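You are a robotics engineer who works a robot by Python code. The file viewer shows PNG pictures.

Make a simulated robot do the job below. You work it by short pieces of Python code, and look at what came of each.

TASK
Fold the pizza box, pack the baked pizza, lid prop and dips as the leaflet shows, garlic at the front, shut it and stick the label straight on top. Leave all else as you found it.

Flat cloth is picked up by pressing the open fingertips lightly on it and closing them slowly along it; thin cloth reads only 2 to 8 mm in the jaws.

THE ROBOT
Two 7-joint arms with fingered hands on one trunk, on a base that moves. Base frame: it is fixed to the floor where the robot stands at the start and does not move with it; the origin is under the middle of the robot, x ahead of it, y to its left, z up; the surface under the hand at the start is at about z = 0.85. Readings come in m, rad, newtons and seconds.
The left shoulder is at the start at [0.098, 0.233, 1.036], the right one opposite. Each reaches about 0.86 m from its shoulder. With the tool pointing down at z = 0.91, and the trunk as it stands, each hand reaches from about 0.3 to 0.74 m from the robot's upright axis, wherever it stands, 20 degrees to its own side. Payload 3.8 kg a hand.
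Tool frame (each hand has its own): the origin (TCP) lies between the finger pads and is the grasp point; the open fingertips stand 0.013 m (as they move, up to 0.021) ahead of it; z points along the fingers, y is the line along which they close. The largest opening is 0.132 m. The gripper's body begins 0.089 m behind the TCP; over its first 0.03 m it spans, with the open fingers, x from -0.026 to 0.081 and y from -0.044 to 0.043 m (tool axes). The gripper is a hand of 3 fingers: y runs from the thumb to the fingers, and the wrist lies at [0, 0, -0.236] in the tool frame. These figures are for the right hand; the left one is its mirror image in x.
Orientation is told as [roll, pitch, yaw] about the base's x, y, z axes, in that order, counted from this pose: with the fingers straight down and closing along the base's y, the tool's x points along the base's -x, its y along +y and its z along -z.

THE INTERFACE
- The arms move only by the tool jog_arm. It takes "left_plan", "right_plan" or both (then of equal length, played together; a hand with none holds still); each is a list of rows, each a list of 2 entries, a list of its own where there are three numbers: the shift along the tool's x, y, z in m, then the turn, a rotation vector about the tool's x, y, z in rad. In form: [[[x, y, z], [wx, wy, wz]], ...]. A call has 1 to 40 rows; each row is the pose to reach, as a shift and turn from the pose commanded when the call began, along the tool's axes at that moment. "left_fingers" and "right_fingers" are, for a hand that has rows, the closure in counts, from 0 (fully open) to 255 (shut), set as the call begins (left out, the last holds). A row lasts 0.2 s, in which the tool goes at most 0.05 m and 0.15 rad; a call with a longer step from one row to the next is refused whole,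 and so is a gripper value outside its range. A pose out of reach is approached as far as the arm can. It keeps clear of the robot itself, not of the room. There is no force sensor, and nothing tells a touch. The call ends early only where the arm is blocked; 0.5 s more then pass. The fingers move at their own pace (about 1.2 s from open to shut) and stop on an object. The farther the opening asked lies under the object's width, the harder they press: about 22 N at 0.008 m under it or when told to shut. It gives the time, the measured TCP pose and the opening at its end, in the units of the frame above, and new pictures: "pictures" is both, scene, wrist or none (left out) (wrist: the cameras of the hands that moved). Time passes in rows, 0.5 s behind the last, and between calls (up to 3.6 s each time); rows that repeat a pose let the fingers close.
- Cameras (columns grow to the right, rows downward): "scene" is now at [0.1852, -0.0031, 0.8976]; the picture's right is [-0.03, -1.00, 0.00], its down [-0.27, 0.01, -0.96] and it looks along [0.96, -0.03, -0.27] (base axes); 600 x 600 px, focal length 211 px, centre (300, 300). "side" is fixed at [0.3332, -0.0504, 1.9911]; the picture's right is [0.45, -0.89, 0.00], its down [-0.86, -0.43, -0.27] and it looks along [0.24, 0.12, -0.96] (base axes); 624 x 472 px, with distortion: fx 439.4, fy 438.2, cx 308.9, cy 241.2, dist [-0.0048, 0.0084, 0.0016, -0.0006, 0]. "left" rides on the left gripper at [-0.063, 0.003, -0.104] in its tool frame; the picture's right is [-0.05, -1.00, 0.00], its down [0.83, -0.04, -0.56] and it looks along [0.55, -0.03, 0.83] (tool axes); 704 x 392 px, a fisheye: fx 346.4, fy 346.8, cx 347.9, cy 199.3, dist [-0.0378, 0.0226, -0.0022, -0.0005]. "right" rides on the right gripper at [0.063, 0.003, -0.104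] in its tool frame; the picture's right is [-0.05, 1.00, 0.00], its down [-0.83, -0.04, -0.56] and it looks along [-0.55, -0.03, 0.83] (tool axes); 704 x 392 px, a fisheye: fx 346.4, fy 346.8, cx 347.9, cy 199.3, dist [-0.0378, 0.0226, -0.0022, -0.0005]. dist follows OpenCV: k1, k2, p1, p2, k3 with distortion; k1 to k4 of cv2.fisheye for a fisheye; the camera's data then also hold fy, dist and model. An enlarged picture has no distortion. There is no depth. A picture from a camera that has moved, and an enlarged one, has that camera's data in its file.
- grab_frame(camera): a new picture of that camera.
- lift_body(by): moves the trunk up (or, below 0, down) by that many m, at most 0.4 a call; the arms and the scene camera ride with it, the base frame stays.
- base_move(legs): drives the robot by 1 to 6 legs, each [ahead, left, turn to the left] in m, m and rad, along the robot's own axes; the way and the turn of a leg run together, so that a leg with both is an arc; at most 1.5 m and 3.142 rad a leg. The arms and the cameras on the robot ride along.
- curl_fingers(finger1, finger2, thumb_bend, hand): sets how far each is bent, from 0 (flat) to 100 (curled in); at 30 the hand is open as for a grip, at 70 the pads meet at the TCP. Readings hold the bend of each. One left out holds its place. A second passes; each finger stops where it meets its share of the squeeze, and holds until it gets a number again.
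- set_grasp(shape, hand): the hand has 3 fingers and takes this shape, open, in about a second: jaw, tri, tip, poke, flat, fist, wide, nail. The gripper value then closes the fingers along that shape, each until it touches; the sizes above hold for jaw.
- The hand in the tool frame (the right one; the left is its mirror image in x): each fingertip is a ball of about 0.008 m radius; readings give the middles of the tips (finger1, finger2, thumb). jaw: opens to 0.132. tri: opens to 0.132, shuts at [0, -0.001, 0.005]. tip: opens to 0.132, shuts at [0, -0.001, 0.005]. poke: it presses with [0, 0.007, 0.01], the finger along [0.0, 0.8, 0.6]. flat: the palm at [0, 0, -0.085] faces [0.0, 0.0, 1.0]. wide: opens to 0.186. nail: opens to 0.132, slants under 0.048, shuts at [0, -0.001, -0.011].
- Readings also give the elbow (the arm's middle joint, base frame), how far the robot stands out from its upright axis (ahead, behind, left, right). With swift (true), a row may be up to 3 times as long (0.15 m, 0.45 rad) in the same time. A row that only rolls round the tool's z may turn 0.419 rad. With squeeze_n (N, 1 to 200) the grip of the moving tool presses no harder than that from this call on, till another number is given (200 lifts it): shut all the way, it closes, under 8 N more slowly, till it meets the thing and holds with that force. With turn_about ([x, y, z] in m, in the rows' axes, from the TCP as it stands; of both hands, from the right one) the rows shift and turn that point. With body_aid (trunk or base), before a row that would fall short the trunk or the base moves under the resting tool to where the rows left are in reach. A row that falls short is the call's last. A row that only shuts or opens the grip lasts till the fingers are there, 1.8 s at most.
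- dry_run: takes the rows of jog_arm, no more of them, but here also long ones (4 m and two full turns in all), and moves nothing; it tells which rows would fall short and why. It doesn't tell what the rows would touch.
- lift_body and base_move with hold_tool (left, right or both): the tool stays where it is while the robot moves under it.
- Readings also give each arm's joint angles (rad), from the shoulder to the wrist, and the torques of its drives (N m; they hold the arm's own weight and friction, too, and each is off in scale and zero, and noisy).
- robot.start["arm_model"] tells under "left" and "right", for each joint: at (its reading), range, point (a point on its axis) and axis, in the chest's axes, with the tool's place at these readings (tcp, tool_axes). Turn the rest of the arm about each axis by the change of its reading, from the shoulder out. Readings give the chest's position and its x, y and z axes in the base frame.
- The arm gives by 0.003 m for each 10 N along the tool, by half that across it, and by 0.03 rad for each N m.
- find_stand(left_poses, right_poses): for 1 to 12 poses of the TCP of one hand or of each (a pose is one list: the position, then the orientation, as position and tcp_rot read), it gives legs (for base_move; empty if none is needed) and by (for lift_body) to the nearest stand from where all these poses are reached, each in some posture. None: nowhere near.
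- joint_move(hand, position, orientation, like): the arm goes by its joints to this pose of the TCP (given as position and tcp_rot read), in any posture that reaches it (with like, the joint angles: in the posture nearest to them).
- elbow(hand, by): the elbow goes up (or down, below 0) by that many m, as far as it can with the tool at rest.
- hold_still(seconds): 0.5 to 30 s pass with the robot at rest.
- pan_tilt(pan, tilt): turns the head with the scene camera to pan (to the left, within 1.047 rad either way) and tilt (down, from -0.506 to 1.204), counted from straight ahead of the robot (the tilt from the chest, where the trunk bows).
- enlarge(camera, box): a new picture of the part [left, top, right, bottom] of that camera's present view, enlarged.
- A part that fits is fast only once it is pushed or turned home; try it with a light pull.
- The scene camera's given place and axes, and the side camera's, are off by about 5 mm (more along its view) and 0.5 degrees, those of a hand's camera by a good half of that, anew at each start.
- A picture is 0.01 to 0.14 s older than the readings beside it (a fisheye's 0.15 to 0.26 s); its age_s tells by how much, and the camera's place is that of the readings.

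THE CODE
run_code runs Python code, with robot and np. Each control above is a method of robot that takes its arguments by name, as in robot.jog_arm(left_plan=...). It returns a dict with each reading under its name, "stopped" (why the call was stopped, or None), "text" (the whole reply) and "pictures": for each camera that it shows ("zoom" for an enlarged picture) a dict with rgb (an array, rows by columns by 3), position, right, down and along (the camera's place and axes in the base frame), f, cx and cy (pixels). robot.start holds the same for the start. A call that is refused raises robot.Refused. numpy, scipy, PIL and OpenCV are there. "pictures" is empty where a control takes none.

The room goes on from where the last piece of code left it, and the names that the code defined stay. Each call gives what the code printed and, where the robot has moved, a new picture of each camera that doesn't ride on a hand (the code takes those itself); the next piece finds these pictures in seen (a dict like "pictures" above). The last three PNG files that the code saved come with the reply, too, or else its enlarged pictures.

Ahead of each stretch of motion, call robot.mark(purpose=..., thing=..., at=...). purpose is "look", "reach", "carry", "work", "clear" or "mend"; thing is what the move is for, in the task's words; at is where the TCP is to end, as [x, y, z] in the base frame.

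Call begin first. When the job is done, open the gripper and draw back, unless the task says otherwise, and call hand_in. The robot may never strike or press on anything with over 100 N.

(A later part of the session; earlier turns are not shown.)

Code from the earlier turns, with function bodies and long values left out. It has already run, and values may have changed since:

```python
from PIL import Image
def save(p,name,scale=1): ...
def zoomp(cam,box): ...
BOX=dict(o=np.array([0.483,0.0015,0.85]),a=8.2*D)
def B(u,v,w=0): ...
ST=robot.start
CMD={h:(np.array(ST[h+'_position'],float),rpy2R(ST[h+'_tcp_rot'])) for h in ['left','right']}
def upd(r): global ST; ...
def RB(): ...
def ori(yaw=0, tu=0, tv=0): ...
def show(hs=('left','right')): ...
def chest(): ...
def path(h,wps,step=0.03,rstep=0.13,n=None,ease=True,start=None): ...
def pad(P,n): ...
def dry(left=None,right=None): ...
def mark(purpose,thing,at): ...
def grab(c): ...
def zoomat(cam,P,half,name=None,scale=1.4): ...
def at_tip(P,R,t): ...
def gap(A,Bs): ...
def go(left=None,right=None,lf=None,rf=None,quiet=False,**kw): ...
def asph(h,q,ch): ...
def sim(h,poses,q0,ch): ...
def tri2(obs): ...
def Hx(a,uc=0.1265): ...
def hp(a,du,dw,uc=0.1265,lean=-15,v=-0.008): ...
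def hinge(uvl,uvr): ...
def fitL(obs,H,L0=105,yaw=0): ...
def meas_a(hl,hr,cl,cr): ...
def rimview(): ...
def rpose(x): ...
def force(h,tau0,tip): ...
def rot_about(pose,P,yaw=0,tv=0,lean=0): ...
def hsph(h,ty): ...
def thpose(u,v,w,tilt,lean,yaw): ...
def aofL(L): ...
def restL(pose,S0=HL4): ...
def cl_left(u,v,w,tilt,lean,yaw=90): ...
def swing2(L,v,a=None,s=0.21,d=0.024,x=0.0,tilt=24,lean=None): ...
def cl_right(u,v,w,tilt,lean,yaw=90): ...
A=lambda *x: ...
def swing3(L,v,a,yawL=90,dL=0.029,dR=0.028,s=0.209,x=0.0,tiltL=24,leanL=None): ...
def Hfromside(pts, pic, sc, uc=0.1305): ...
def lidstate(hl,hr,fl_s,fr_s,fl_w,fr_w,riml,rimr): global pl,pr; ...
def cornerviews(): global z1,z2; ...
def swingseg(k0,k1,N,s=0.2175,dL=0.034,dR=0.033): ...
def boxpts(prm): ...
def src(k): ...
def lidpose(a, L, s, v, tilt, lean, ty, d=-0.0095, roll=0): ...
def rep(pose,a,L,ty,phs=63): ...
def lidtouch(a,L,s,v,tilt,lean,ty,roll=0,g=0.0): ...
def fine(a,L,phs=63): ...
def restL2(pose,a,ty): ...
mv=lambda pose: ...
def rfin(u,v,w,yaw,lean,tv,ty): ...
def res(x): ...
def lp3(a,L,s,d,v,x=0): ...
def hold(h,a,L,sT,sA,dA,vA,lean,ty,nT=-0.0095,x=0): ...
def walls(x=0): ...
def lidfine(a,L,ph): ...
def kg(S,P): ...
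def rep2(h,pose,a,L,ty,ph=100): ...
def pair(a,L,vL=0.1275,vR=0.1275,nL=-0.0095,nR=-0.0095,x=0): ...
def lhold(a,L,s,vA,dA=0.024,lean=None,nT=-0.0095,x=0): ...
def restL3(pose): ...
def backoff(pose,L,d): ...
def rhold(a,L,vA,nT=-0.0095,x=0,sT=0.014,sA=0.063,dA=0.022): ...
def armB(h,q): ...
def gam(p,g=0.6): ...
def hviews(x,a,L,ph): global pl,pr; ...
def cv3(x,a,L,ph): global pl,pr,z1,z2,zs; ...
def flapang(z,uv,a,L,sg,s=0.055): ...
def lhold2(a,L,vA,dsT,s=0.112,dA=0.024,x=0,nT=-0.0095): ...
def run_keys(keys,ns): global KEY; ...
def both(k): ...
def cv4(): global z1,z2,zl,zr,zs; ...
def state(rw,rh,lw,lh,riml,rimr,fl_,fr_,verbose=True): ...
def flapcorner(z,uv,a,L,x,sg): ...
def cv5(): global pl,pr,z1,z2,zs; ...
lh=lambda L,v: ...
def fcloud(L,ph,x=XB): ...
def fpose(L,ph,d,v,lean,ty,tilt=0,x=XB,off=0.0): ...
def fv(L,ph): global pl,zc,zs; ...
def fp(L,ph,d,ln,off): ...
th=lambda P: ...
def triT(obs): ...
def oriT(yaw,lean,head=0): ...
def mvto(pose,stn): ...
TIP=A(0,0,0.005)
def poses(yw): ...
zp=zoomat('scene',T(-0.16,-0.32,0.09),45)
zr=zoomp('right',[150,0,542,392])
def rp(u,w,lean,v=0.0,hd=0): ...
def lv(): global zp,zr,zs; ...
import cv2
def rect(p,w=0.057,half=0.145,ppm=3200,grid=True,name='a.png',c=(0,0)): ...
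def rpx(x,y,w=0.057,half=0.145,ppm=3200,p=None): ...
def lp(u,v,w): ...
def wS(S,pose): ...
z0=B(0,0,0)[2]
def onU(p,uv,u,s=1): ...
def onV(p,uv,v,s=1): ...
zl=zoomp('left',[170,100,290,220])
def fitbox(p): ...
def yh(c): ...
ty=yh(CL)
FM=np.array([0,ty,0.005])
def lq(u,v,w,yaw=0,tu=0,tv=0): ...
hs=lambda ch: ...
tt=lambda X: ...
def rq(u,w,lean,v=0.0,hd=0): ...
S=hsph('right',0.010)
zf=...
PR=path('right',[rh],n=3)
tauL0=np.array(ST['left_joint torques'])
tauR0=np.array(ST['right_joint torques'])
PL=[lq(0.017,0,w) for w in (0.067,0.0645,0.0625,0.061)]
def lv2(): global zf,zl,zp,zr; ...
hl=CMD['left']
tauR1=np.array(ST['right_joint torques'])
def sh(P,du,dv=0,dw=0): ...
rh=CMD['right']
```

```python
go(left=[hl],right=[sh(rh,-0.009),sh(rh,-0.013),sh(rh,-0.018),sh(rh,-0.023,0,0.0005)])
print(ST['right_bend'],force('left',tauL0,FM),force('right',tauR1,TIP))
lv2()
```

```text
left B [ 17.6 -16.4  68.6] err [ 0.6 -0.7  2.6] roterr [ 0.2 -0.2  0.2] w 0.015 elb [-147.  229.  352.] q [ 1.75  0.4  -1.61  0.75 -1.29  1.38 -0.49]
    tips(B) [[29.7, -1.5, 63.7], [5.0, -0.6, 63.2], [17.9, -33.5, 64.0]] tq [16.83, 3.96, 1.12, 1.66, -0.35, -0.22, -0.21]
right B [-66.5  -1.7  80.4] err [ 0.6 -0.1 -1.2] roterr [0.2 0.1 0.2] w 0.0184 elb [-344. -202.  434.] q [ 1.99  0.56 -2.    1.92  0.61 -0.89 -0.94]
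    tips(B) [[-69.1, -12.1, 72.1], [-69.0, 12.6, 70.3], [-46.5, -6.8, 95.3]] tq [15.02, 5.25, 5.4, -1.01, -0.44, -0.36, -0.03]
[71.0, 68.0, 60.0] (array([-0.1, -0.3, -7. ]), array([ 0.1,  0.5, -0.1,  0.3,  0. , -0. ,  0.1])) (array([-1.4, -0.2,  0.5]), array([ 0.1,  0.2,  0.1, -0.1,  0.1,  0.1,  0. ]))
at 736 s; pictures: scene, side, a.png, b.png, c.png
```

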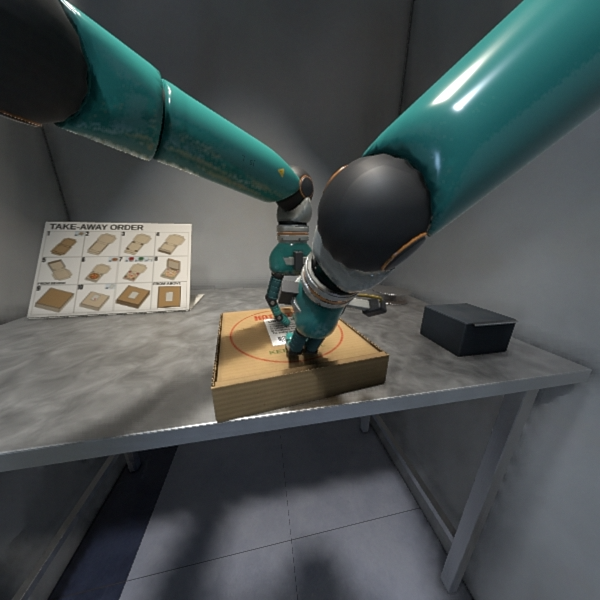

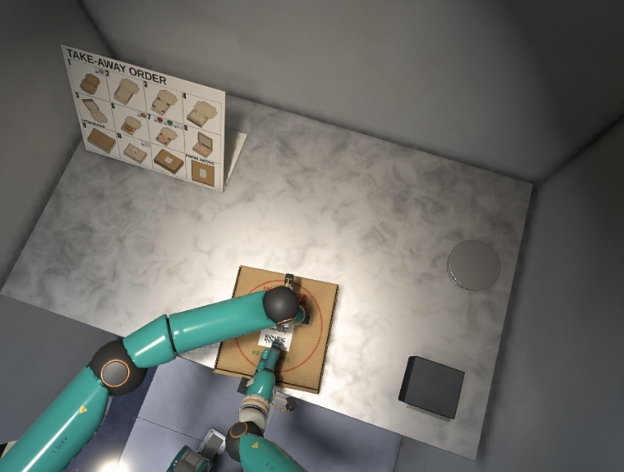

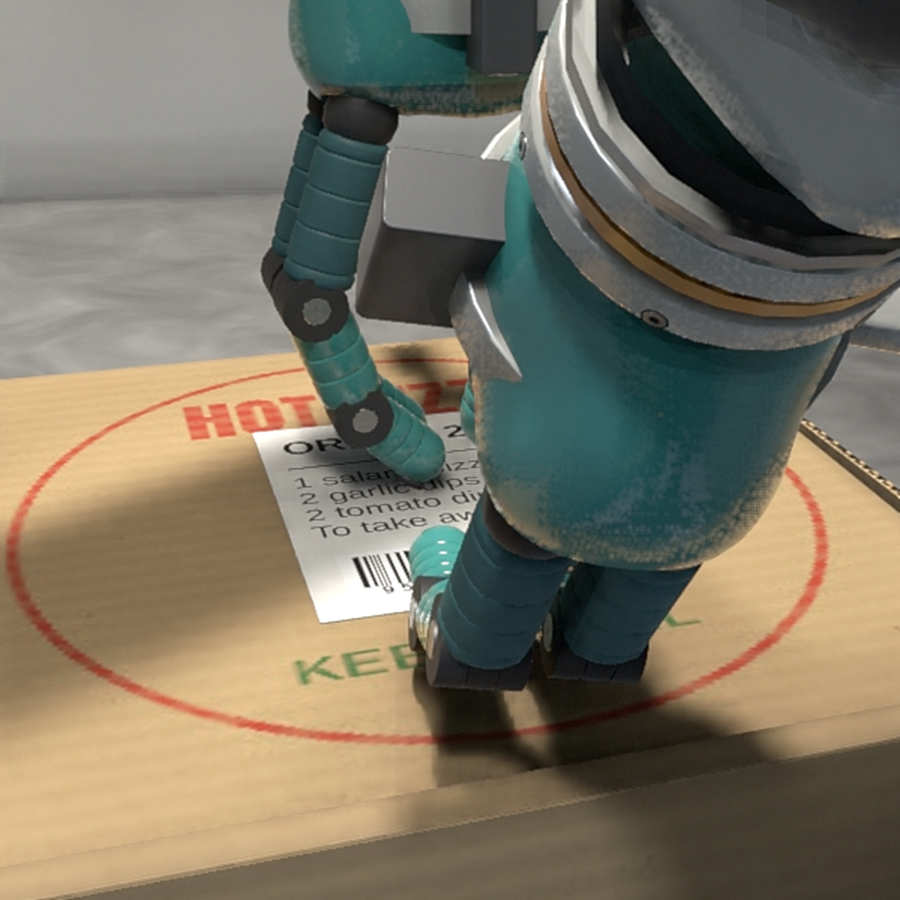

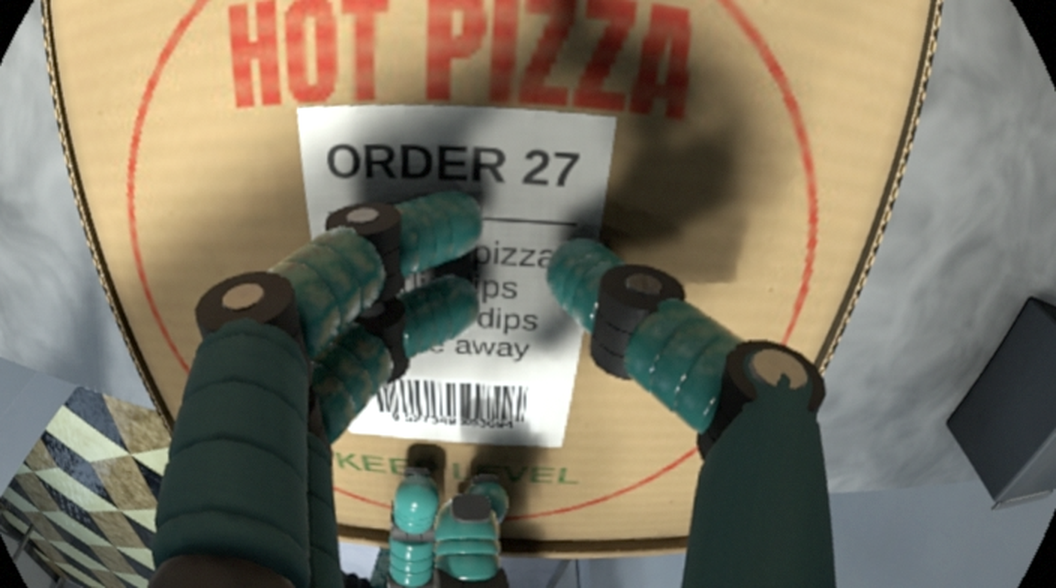

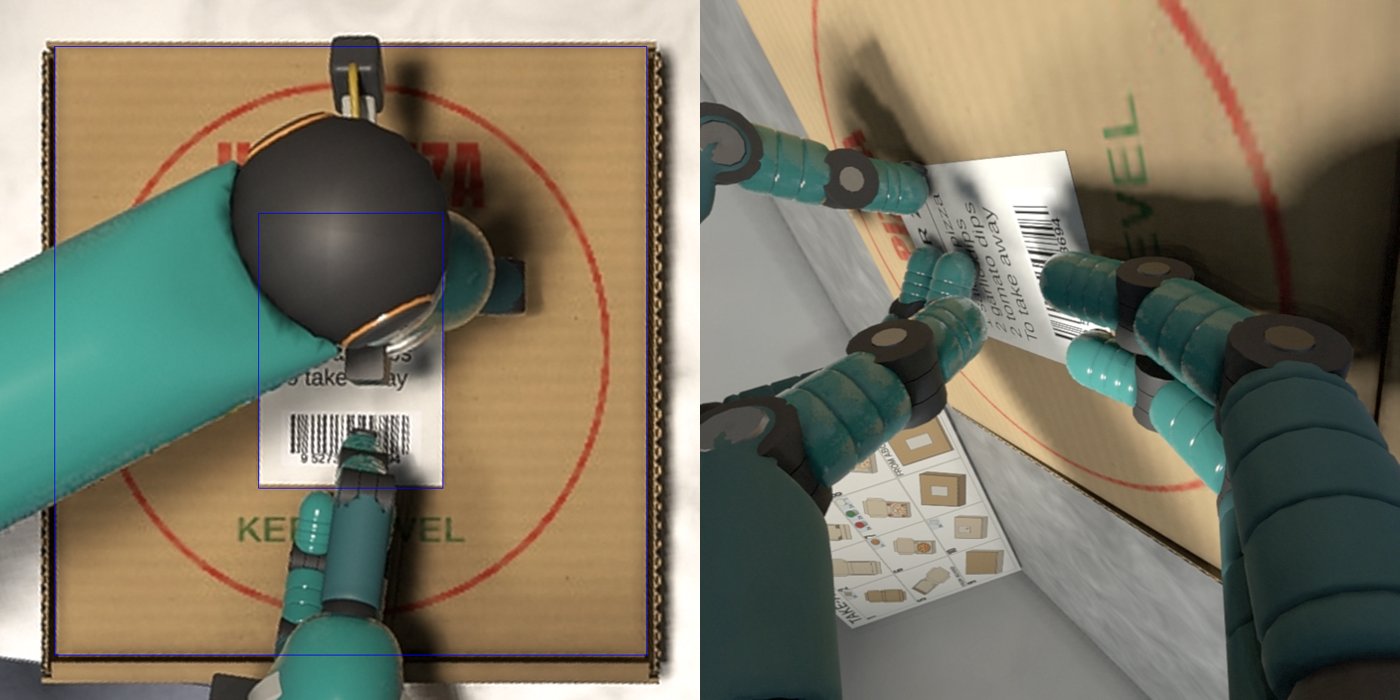

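```python
def step_press(u0,u1,wd=0.0606,v=0.012):
    um=0.5*(u0+u1)
    return [lq(u0,v*0.3,0.068),lq(u0+0.15*(u1-u0),v*0.6,0.074),lq(u0+0.7*(u1-u0),v,0.075),lq(u1,v,0.071),lq(u1,v,0.066),lq(u1,v,0.0625),lq(u1,v,wd)]
def step_press2(u0,u1,wd=0.0606,v=0.012):
    return [lq(u0,v,0.068),lq(u0+0.15*(u1-u0),v,0.074),lq(u0+0.7*(u1-u0),v,0.075),lq(u1,v,0.071),lq(u1,v,0.066),lq(u1,v,0.0625),lq(u1,v,wd)]
PL1=[lq(0.017,0,0.068)]+step_press(0.017,0.038)[1:]
PL2=step_press2(0.038,0.0);PL3=step_press2(0.0,-0.038)
rend=rp(-0.085,0.205,48,-0.185,12)
PR=path('right',[rq(-0.082,0.10,47,-0.004),rp(-0.098,0.15,47,-0.06,4),rend],n=14)
a=sim('right',PR,ST['right_joint angles'],chest());print(max(x[1] for x in a),a[-1][0].round(2),a[-1][2].round(2),[round(gap(asph('right',x[0],chest())[8:],hs(chest())),3) for x in a][::3])
print([round(gap(wS(hsph('left',ty),x),wS(hsph('right',0.025 if i<7 else 0.074),y)),3) for i,(x,y) in enumerate(zip(PL1+PL2+PL3,pad(PR,21)))])
print([round(float((wS(hsph('right',0.012 if i<7 else 0.074),y)[:,2]-S[:,3]).min()-z0),3) for i,y in enumerate(PR)])
r=dry(left=PL1+PL2+PL3,right=pad(PR,21))
```

```text
1.3456892705368482e-05 [ 2.42  1.05 -2.49  1.93  0.72 -0.1  -1.57] [-0.54 -0.27  0.55] [0.093, 0.103, 0.112, 0.14, 0.169]
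[0.045, 0.058, 0.073, 0.08, 0.082, 0.088, 0.096, 0.075, 0.08, 0.079, 0.088, 0.099, 0.109, 0.119, 0.121, 0.121, 0.118, 0.116, 0.115, 0.114, 0.114]
[0.072, 0.083, 0.095, 0.108, 0.12, 0.132, 0.142, 0.107, 0.115, 0.123, 0.129, 0.134, 0.139, 0.142]
dry: every row is in reach
at 736 s; pictures: scene, side
```

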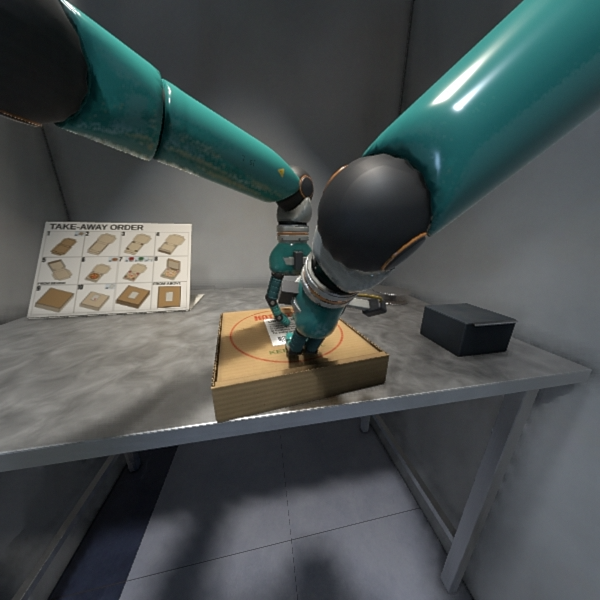

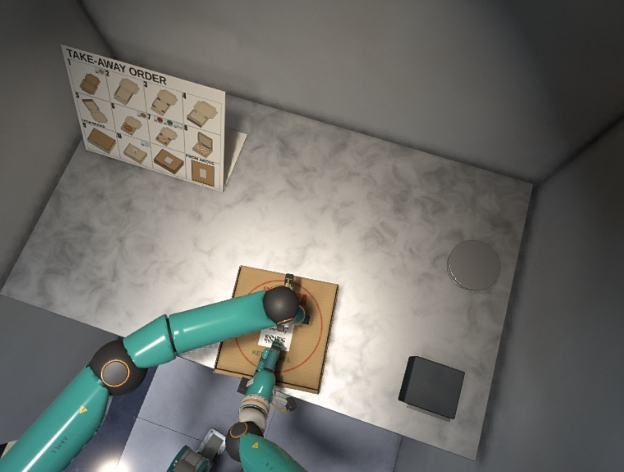

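```python
rend=rp(-0.095,0.185,56,-0.165,10)
PR=path('right',[rq(-0.082,0.10,47,-0.004),rp(-0.098,0.15,50,-0.06,4),rend],n=14)
a=sim('right',PR,ST['right_joint angles'],chest());print(max(x[1] for x in a),a[-1][0].round(2),a[-1][2].round(2))
def lv3(name):
    p=grab('left');return gam(p,0.8)['rgb']
mark('work','label',PL1[-1][0])
go(left=PL1,right=PR[:7],quiet=True);show(('left',));print(force('left',tauL0,FM));i1=lv3(0)
mark('work','label',PL2[-1][0])
go(left=PL2,right=PR[7:],rf=0,squeeze_n=200,quiet=True);show(('left','right'));print(force('left',tauL0,FM));i2=lv3(0)
Image.fromarray(np.vstack([i1,i2])).save('a.png')
zp=zoomat('scene',B(-0.03,0,0.06),85);save(gam(zp,0.8),'b.png',1.5)
```

```text
4.060700919628873e-06 [ 2.14  1.19 -2.2   2.09  0.28 -0.4  -1.31] [-0.54 -0.32  0.49]
left B [40.6 -6.  69.2] err [ 2.6 -2.2  3.6] roterr [-0.2 -0.1  0.1] w 0.0146 elb [-148.  225.  349.] q [ 1.74  0.38 -1.61  0.63 -1.28  1.4  -0.59]
    tips(B) [[53.1, 9.3, 63.5], [29.0, 8.8, 63.9], [41.4, -22.5, 65.0]] tq [15.99, 5.32, 0.16, 1.57, -0.71, 0.07, -0.13]
(array([ 0.5,  1.8, -8. ]), array([-0.2,  0.1,  0.2,  0. , -0. ,  0. , -0. ]))
left B [-0.  -4.2 69.7] err [-0.  -0.4  4.1] roterr [ 0.1 -0.4  0.2] w 0.0156 elb [-138.  255.  364.] q [ 1.75  0.49 -1.62  0.96 -1.31  1.35 -0.39]
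    tips(B) [[12.6, 11.1, 64.1], [-11.5, 10.6, 64.4], [0.1, -21.3, 66.3]] tq [16.58, 3.28, 1.33, 1.22, -0.36, -0.15, -0.24]
right B [ -99.5 -165.8  186.9] err [-0.4 -0.  -0.9] roterr [0.1 0.  0.1] w 0.1313 elb [-502. -329.  492.] q [ 2.14  1.19 -2.2   2.09  0.28 -0.4  -1.31]
    tips(B) [[-134.2, -184.4, 122.4], [-138.0, -160.4, 122.6], [-54.8, -157.9, 246.5]] tq [12.24, 1.14, 5.63, -1.71, -0.35, -0.26, 0.0]
(array([-0.2, -0.5, -6.9]), array([ 0.6,  1.1, -0.5,  0.7,  0. , -0.2,  0.1]))
at 741 s; pictures: scene, side, a.png, b.png
```

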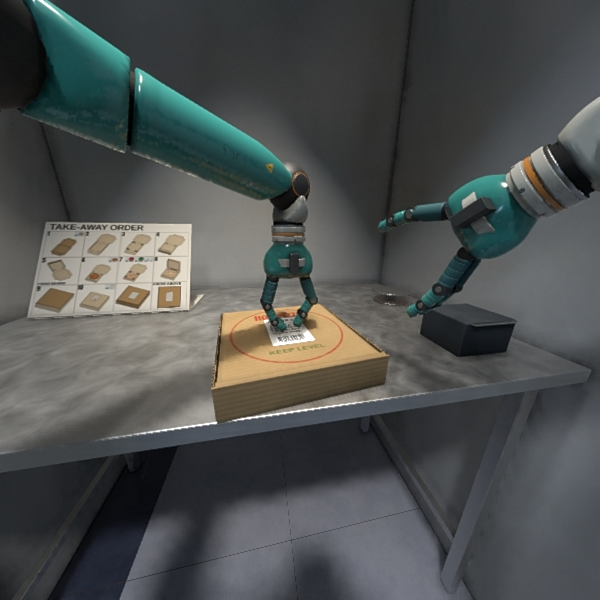

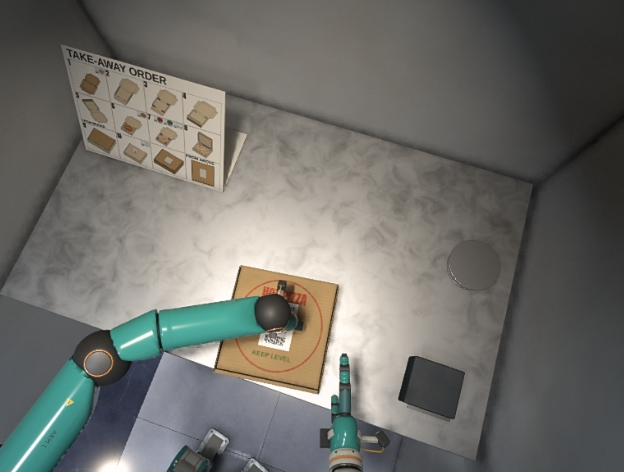

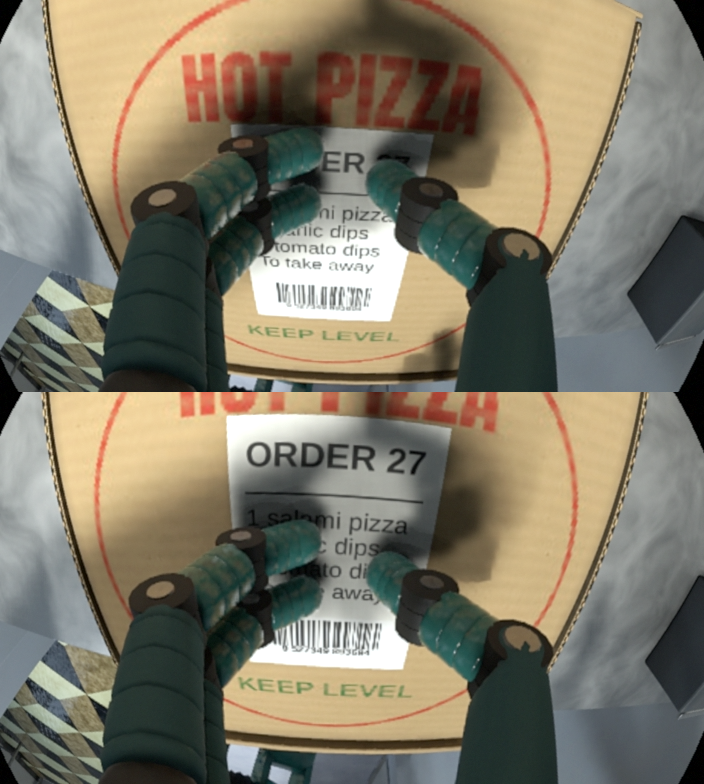

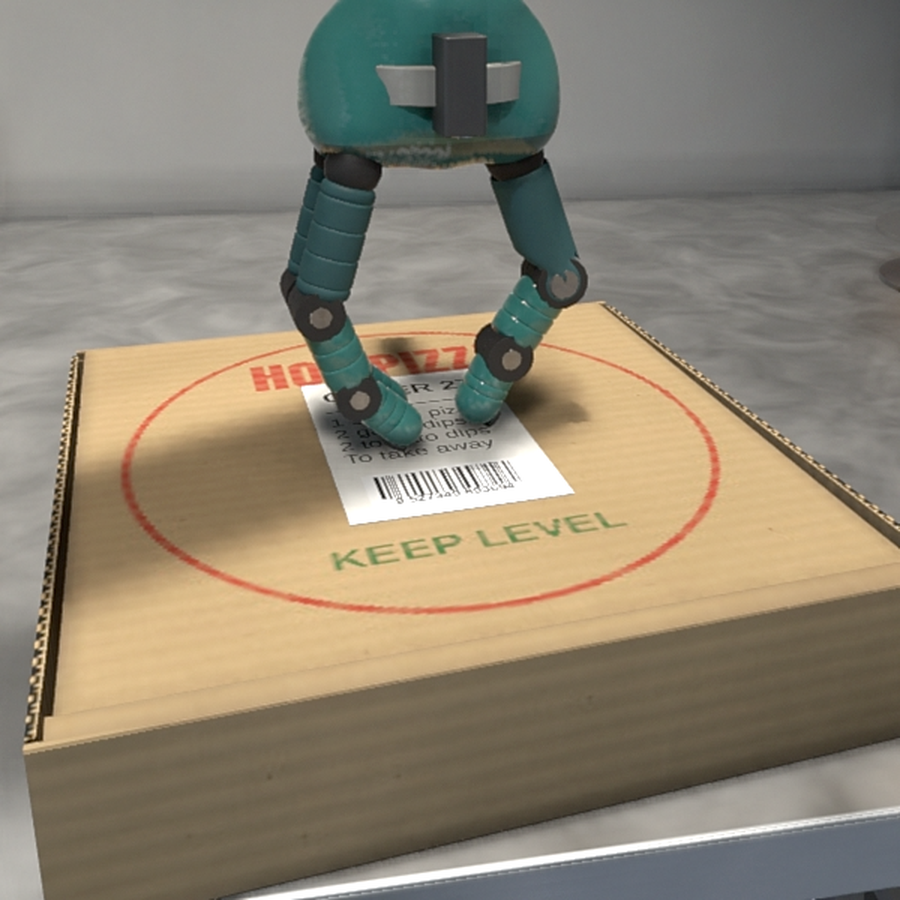

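```python
PL3=step_press2(0.0,-0.038,wd=0.0600)
mark('work','label',PL3[-1][0])
go(left=PL3[:3],quiet=True) if False else None
go(left=PL3);print(force('left',tauL0,FM))
save(gam(grab('left'),0.8),'a.png',1.5)
zp=zoomat('scene',B(-0.03,0,0.06),85);save(gam(zp,0.8),'b.png',1.5)
```

```text
left B [-35.7  -5.1  68.8] err [ 2.3 -1.4  3.8] roterr [ 0.1 -0.3  0.2] w 0.0158 elb [-130.  271.  374.] q [ 1.77  0.55 -1.63  1.17 -1.33  1.31 -0.23]
    tips(B) [[-23.5, 10.8, 64.3], [-47.2, 9.6, 63.6], [-35.5, -22.2, 65.4]] tq [16.03, 3.35, 2.28, 1.12, -0.41, -0.46, -0.25]
(array([ 0.1, -1.9, -6.8]), array([ 1.8,  0.8, -1.2,  0.7,  0.1, -0.2,  0.1]))
at 743 s; pictures: scene, side, a.png, b.png
```

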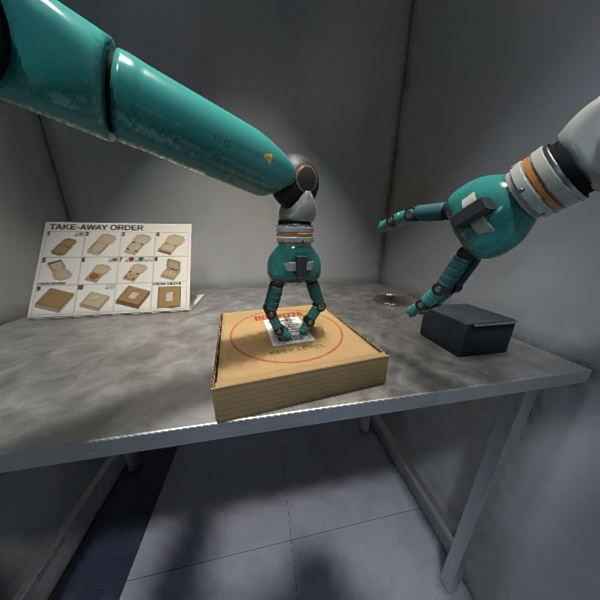

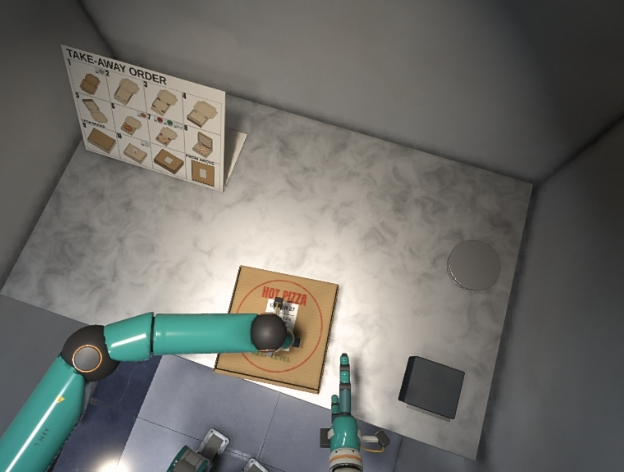

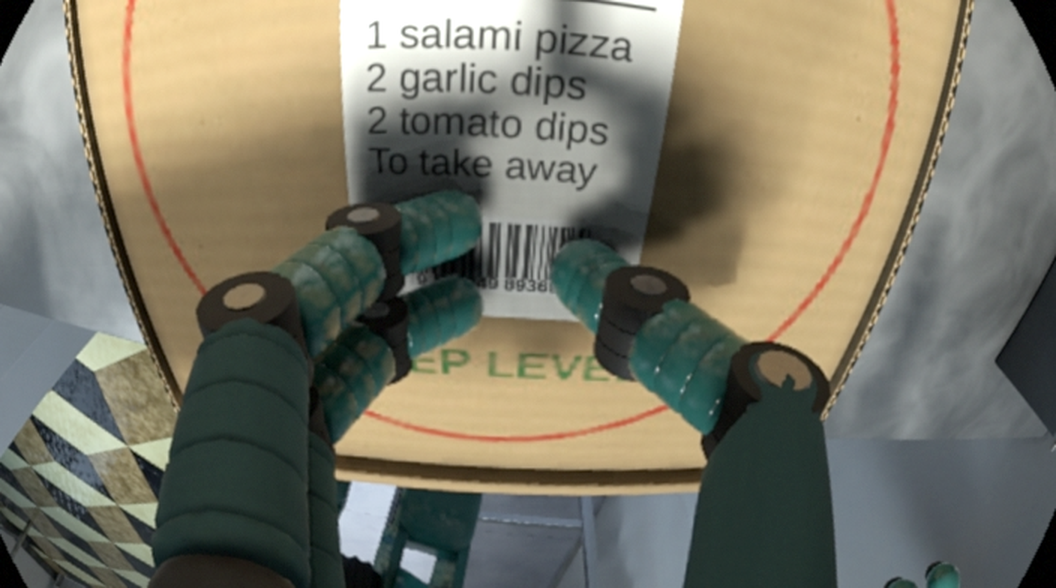

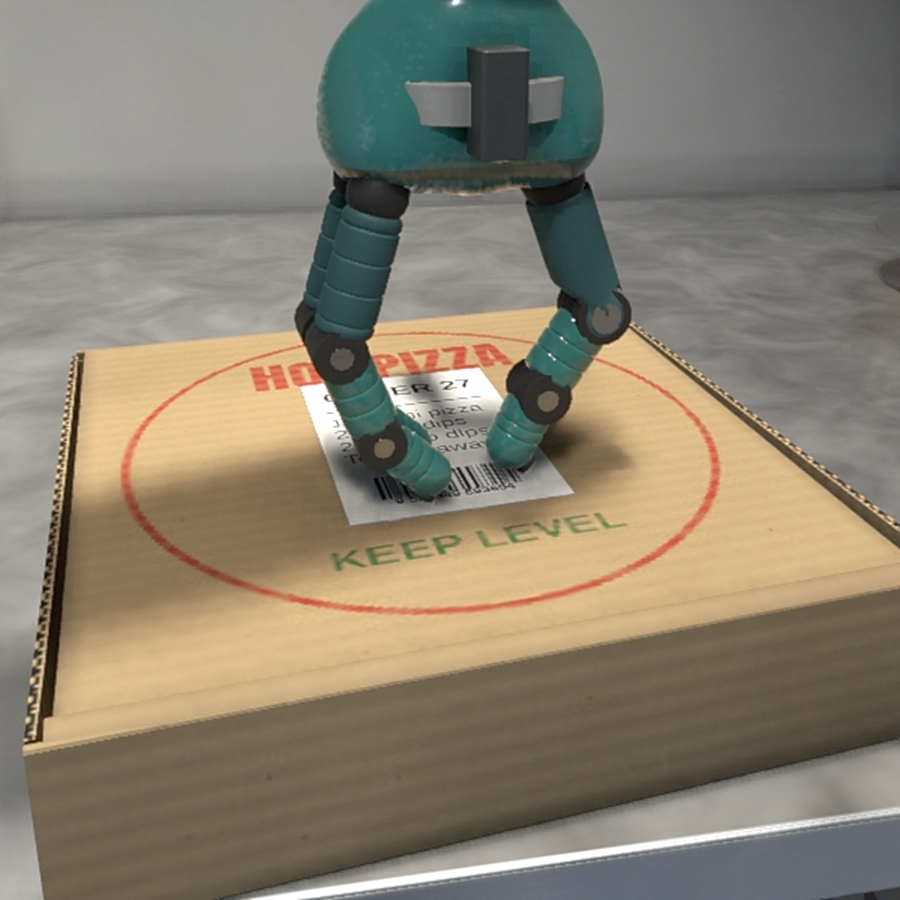

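```python
FO=np.array([-0.012,0,0.005])
def lo(u,v,w,yaw=4.2,tu=12): return at_tip(B(u,v,w),ori(yaw,tu,0),FO)
l0=CMD['left']
PA=[sh(l0,0,0,0.008),sh(l0,-0.003,0,0.02),sh(l0,-0.012,0,0.034)]
PB=path('left',[lo(-0.11,0,0.105,2,6),lo(-0.16,0,0.085),lo(-0.166,0,0.045),lo(-0.158,0,0.023)],start=PA[-1],step=0.022)
PC=path('left',[lo(-0.108,0,0.023)],start=PB[-1],step=0.006)
SO=hsph('left',0.074)
def boxgap(pose,S_=SO):
    X=wS(S_,pose);Q=(X[:,:3]-BOX['o'])@RB();d=np.maximum(np.abs(Q-[-0.004,0,0.029])-[0.133,0.129,0.029],0);g=np.linalg.norm(d,axis=1)-X[:,3];i=g.argmin();return round(float(g[i]),4),Q[i].round(3)
print([boxgap(p)[0] for p in PB]);print(boxgap(lo(-0.146,0,0.023)))
a=sim('left',PA+PB+PC,ST['left_joint angles'],chest());print(max(x[1] for x in a),a[len(PA+PB)][0].round(2),min(gap(asph('left',x[0],chest())[8:],hs(chest())) for x in a))
print(min(gap(wS(SO,p),wS(hsph('right',0.074),CMD['right'])) for p in PB+PC),len(PB),len(PC))
r=dry(left=PA+PB+PC)
```

```text
[0.0323, 0.035, 0.0362, 0.0362, 0.0359, 0.0315, 0.0294, 0.0241, 0.0239, 0.0224, 0.016]
(0.004, array([-0.149, -0.073,  0.029]))
0.0001515069135379442 [ 1.86  0.51 -1.78  1.76 -1.67  1.16  0.56] 0.11302886519804672
0.07063545180657044 11 10
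dry: every row is in reach
at 743 s; pictures: scene, side
```

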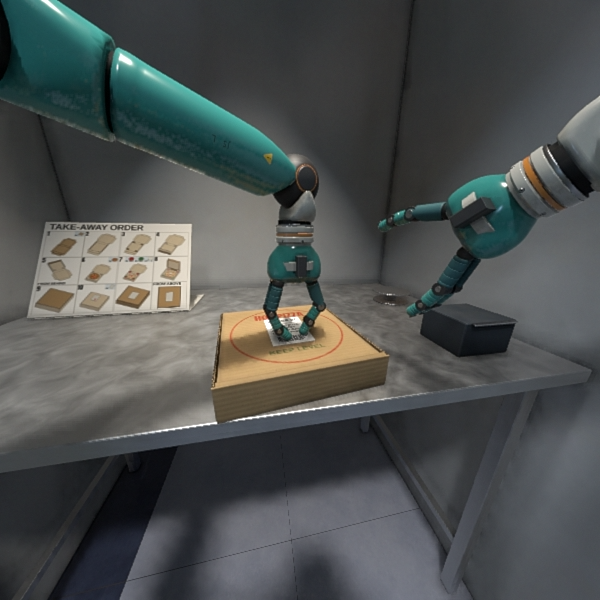

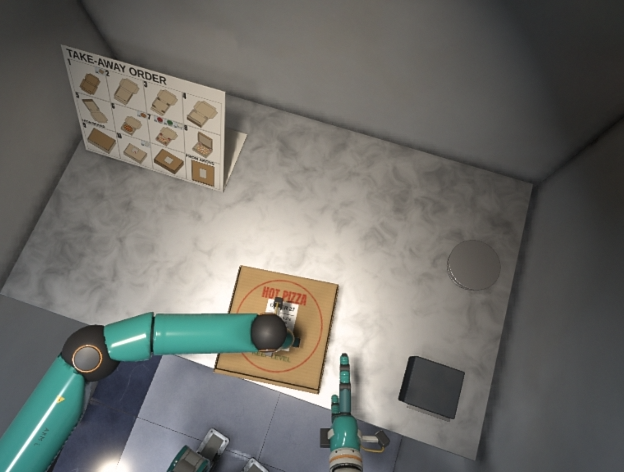

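```python
mark('clear','label',PA[-1][0])
go(left=PA,quiet=True)
mark('mend','pizza box',PB[-1][0])
go(left=PB,lf=0,squeeze_n=200)
tauL2=np.array(ST['left_joint torques'])
zf=zoomp('side',[190,250,355,405]);raw=rect(zf,name='a.png')
save(gam(grab('left'),0.8),'b.png',1.5)
zp=zoomat('scene',B(-0.08,0,0.04),110);save(gam(zp,0.8),'c.png',1.5)
```

```text
left B [-169.6   -1.2   24. ] err [ 1.1 -0.3 -1.4] roterr [-0.  -0.1  0.2] w 0.1312 elb [-140.  249.  399.] q [ 1.88  0.51 -1.8   1.77 -1.66  1.15  0.58]
    tips(B) [[-162.7, 73.9, 20.6], [-186.3, 71.8, 15.3], [-162.9, -75.1, 21.3]] tq [17.03, 4.72, 3.74, 1.67, -0.61, 0.06, -0.17]
at 747 s; pictures: scene, side, a.png, b.png, c.png
```

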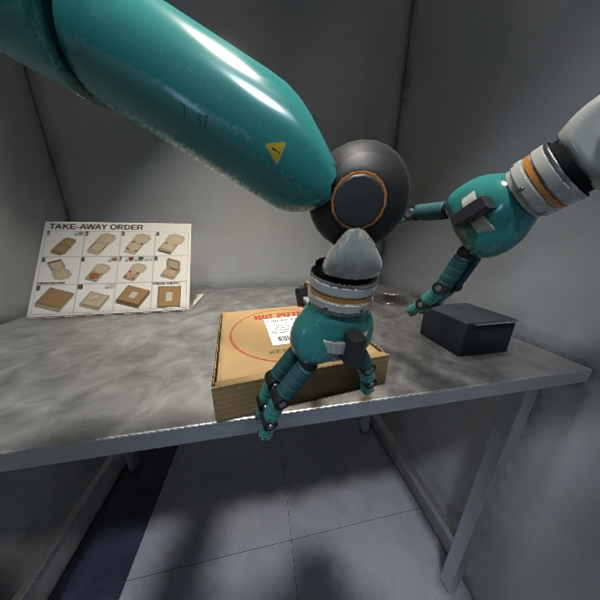

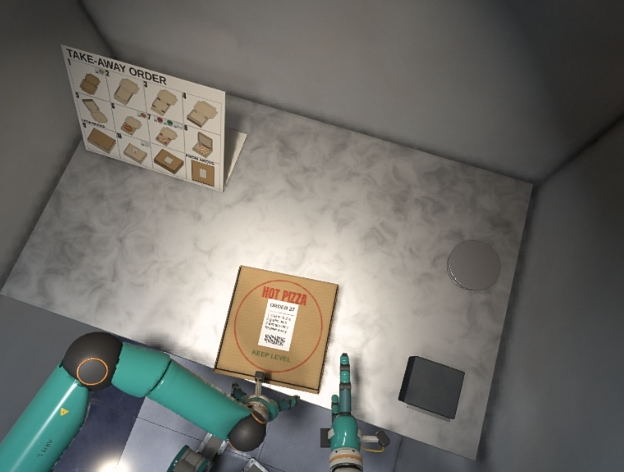

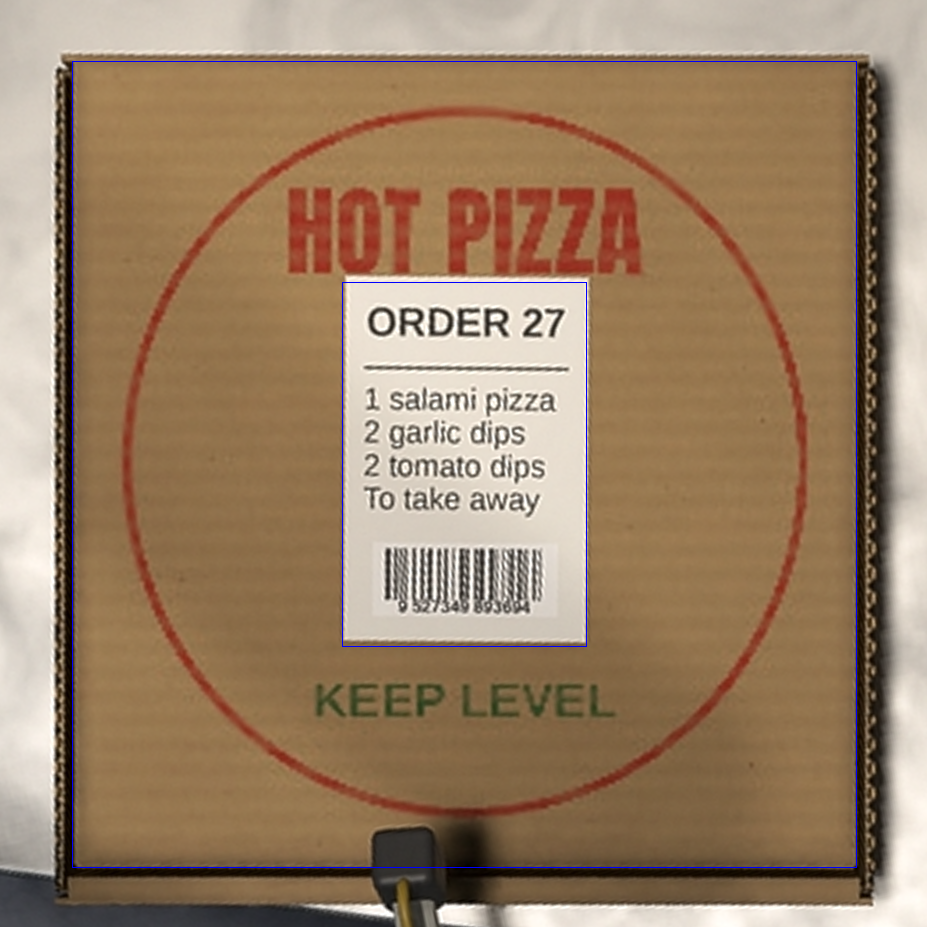

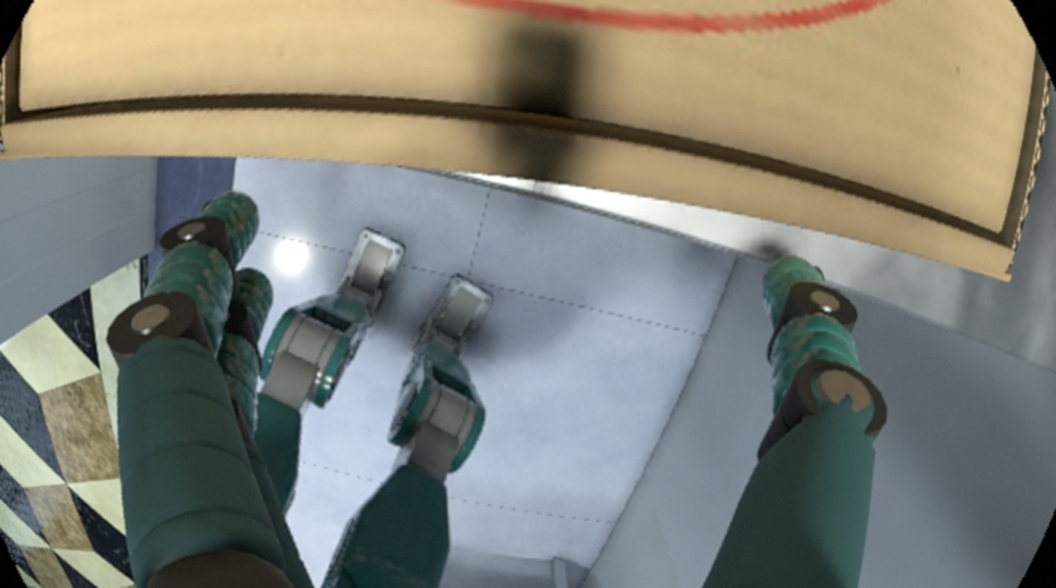

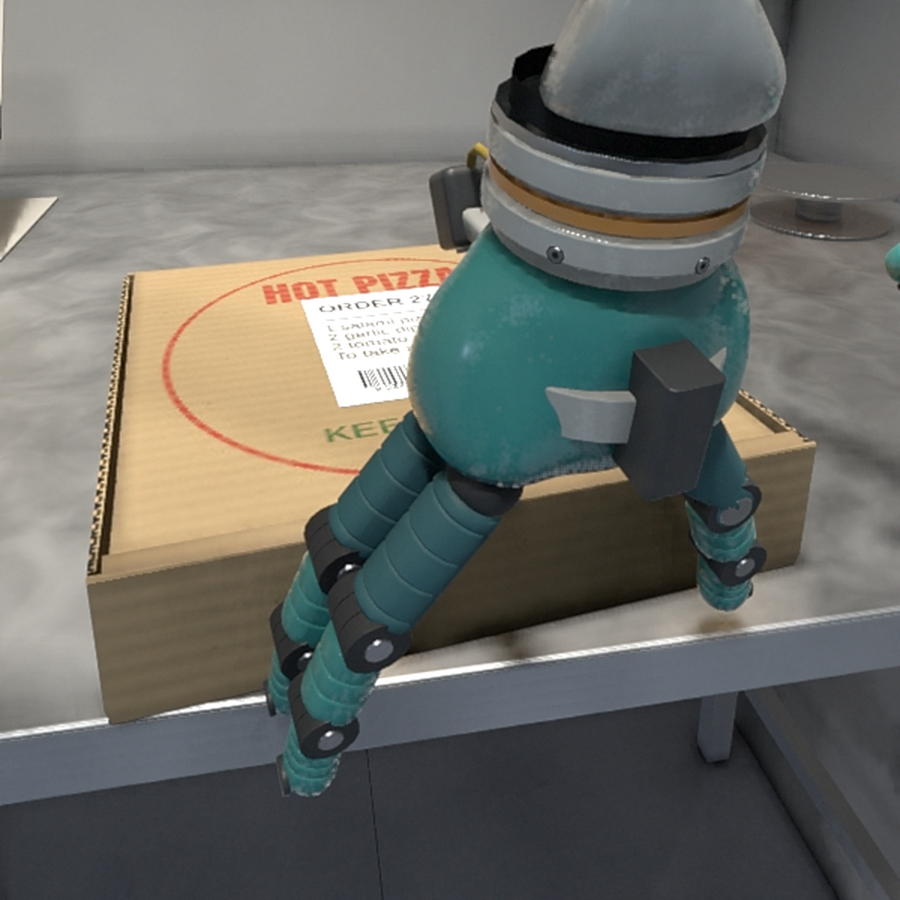

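```python
PC=path('left',[lo(-0.146,0,0.026),lo(-0.110,0,0.026)],step=0.006)
mark('mend','pizza box',PC[-1][0])
go(left=PC);print(force('left',tauL2,[-0.006,0,0.005]))
lend=lo(-0.13,0.20,0.19,4.2,15)
PD=path('left',[lo(-0.128,0,0.036),lo(-0.140,0.01,0.09),lo(-0.138,0.07,0.15),lend],step=0.028)
a=sim('left',PD,ST['left_joint angles'],chest());print(max(x[1] for x in a),a[-1][0].round(2),a[-1][2].round(2),min(gap(asph('left',x[0],chest())[8:],hs(chest())) for x in a))
r=dry(left=PD)
if 'every row' in r['text']:
    mark('clear','pizza box',PD[-1][0])
    go(left=PD)
zf=zoomp('side',[190,235,360,405]);c,r_=fitbox(zf);print(c,r_)
save(zf,'a.png',1.5)
zp=zoomat('scene',B(-0.02,0,0.04),105);save(gam(zp,0.8),'b.png',1.6)
```

```text
left B [-122.1   -1.3   27.7] err [ 0.7 -0.4 -0.7] roterr [0.1 0.1 0.1] w 0.1319 elb [-136.  263.  394.] q [ 1.86  0.54 -1.79  1.65 -1.62  1.14  0.41]
    tips(B) [[-114.9, 73.9, 23.8], [-138.7, 71.6, 19.2], [-115.4, -75.3, 24.9]] tq [17.3, 4.77, 3.58, 0.75, -0.7, 0.2, -0.29]
(array([ 1.2, -0. , -0. ]), array([-0.1,  0.4, -0. ,  0.5, -0.2, -0. ,  0.1]))
5.608949028972591e-06 [ 2.12  1.3  -1.71  2.34 -1.48  1.34  0.34] [-0.32  0.53  0.5 ] 0.08260648641183005
dry: every row is in reach
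left B [-141.9  197.8  190.4] err [ 0.9 -1.3 -1.3] roterr [-0.2 -0.1 -0.2] w 0.1319 elb [-179.  488.  497.] q [ 2.1   1.3  -1.7   2.33 -1.48  1.34  0.33]
    tips(B) [[-133.2, 271.2, 186.9], [-157.7, 270.8, 180.7], [-135.5, 123.8, 188.3]] tq [11.67, 0.69, 2.96, 0.72, -0.69, 0.14, -0.15]
[0.01943953 0.00297681] 0.10716622763331045
at 752 s; pictures: scene, side, a.png, b.png
```

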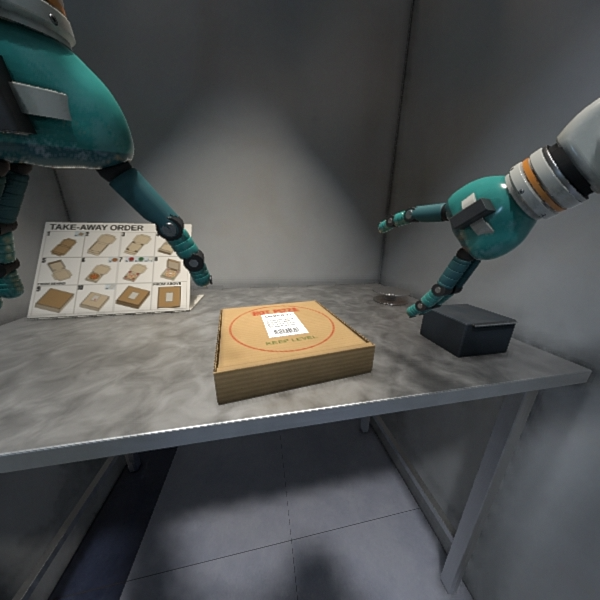

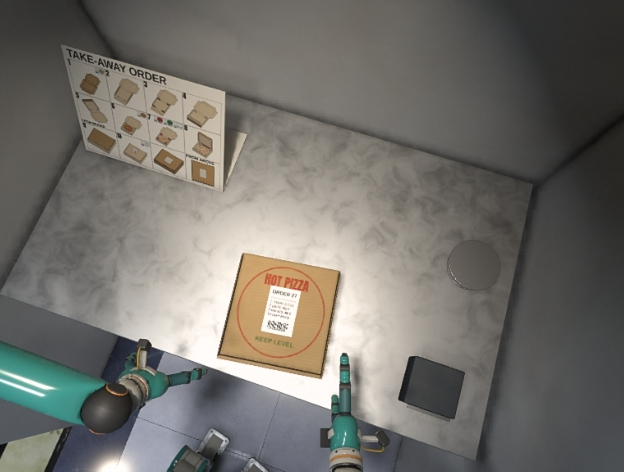

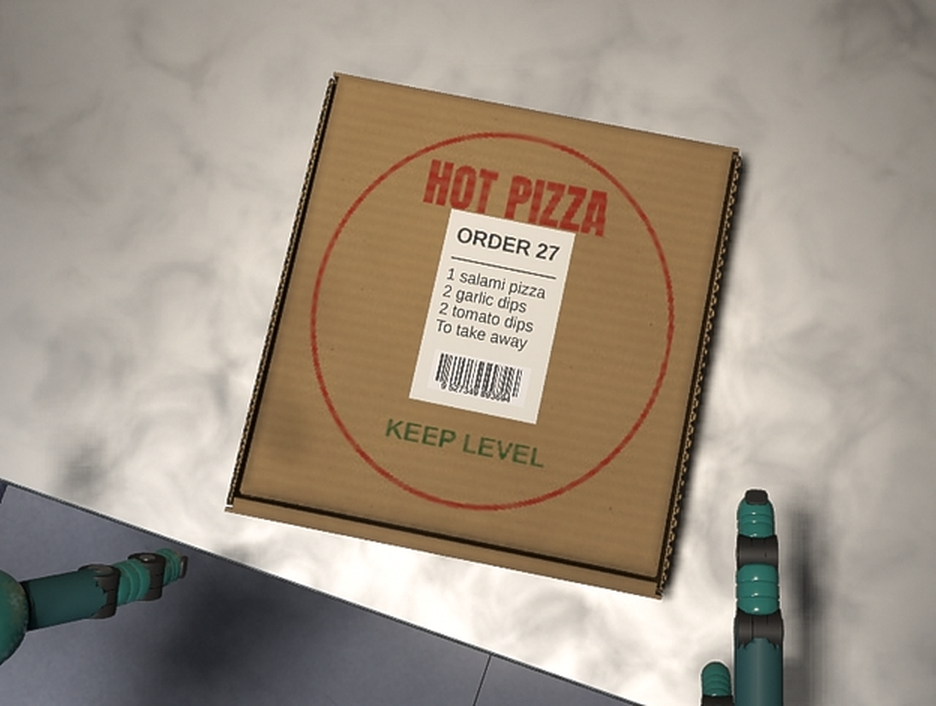

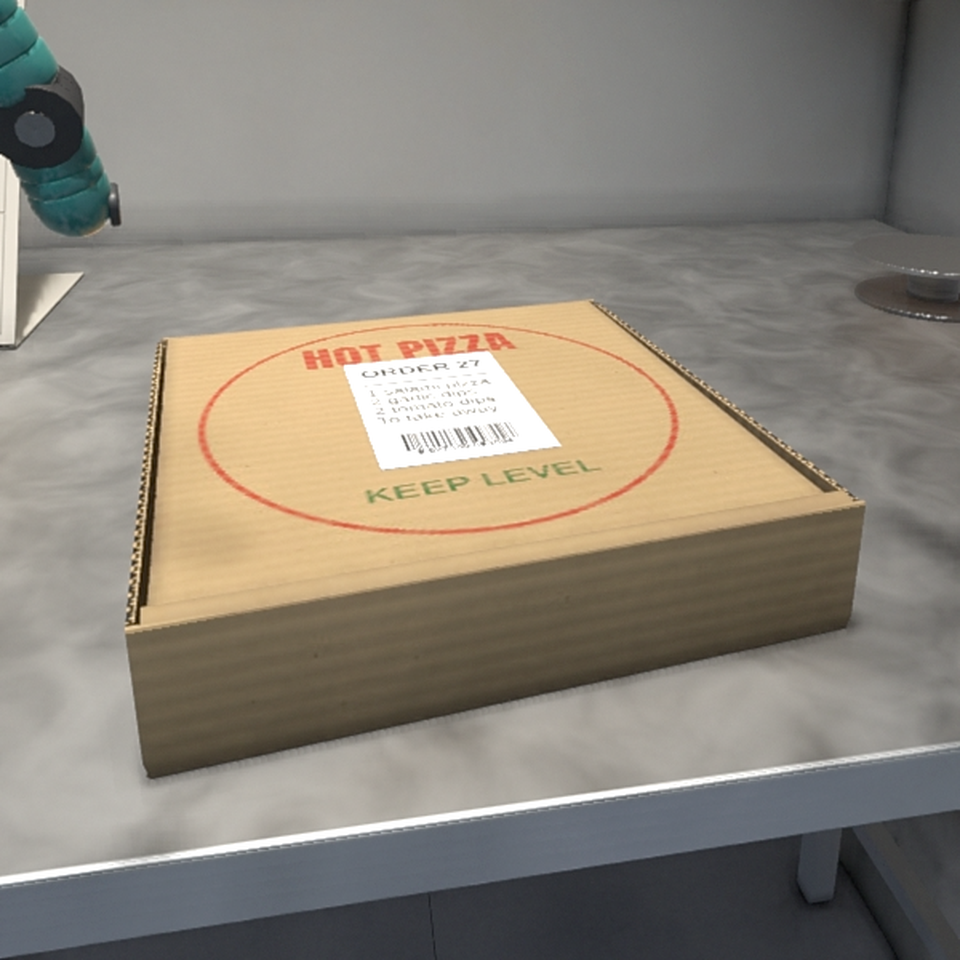

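```python
PR=path('right',[rp(-0.10,0.255,62,-0.19,10)],step=0.02)
r=dry(right=PR)
a=sim('right',PR,ST['right_joint angles'],chest());print(a[-1][0].round(2),a[-1][2].round(2))
if 'every row' in r['text'] and a[-1][2][1]>-0.39:
    mark('clear','pizza box',PR[-1][0]);go(right=PR)
BOX['o']=B(0.033,0.0005,0)
zf=zoomp('side',[195,235,365,400]);c,r_=fitbox(zf);print('circle',c.round(4),round(r_,4))
raw=rect(zf,name='a.png')
m=((raw.min(2)>150)&(raw[...,2]>0.8*raw[...,0])).astype(np.uint8);m[:230]=0;m[700:]=0;m[:,:300]=0;m[:,630:]=0
cs,_=cv2.findContours(m,cv2.RETR_EXTERNAL,cv2.CHAIN_APPROX_NONE);(cx,cy),(a_,b_),an=cv2.minAreaRect(max(cs,key=cv2.contourArea))
print('label centre',round(0.145-(cy+.5)/3200,4),round(0.145-(cx+.5)/3200,4),'size',round(a_/3200,4),round(b_/3200,4),'angle',an)
zp=zoomat('scene',B(-0.11,-0.11,0.055),22);save(gam(zp,0.8),'b.png',1.3)
z6=zoomp('side',[0,0,624,472]);save(z6,'c.png',1.4)
```

```text
dry: every row is in reach
[ 2.26  1.33 -2.23  2.11  0.3  -0.31 -1.36] [-0.59 -0.33  0.51]
right B [-105.1 -191.7  256.5] err [-0.8 -0.9 -0.8] roterr [ 0.1 -0.   0.1] w 0.1313 elb [-550. -337.  507.] q [ 2.26  1.33 -2.22  2.11  0.29 -0.31 -1.35]
    tips(B) [[-132.8, -209.1, 188.4], [-136.7, -185.1, 188.6], [-66.8, -185.0, 320.6]] tq [10.96, -0.1, 6.21, -1.89, -0.37, -0.28, 0.02]
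circle [0.0014 0.    ] 0.1077
label centre 0.0022 0.0 size 0.1134 0.0753 angle 90.0
at 753 s; pictures: scene, side, a.png, b.png, c.png
```

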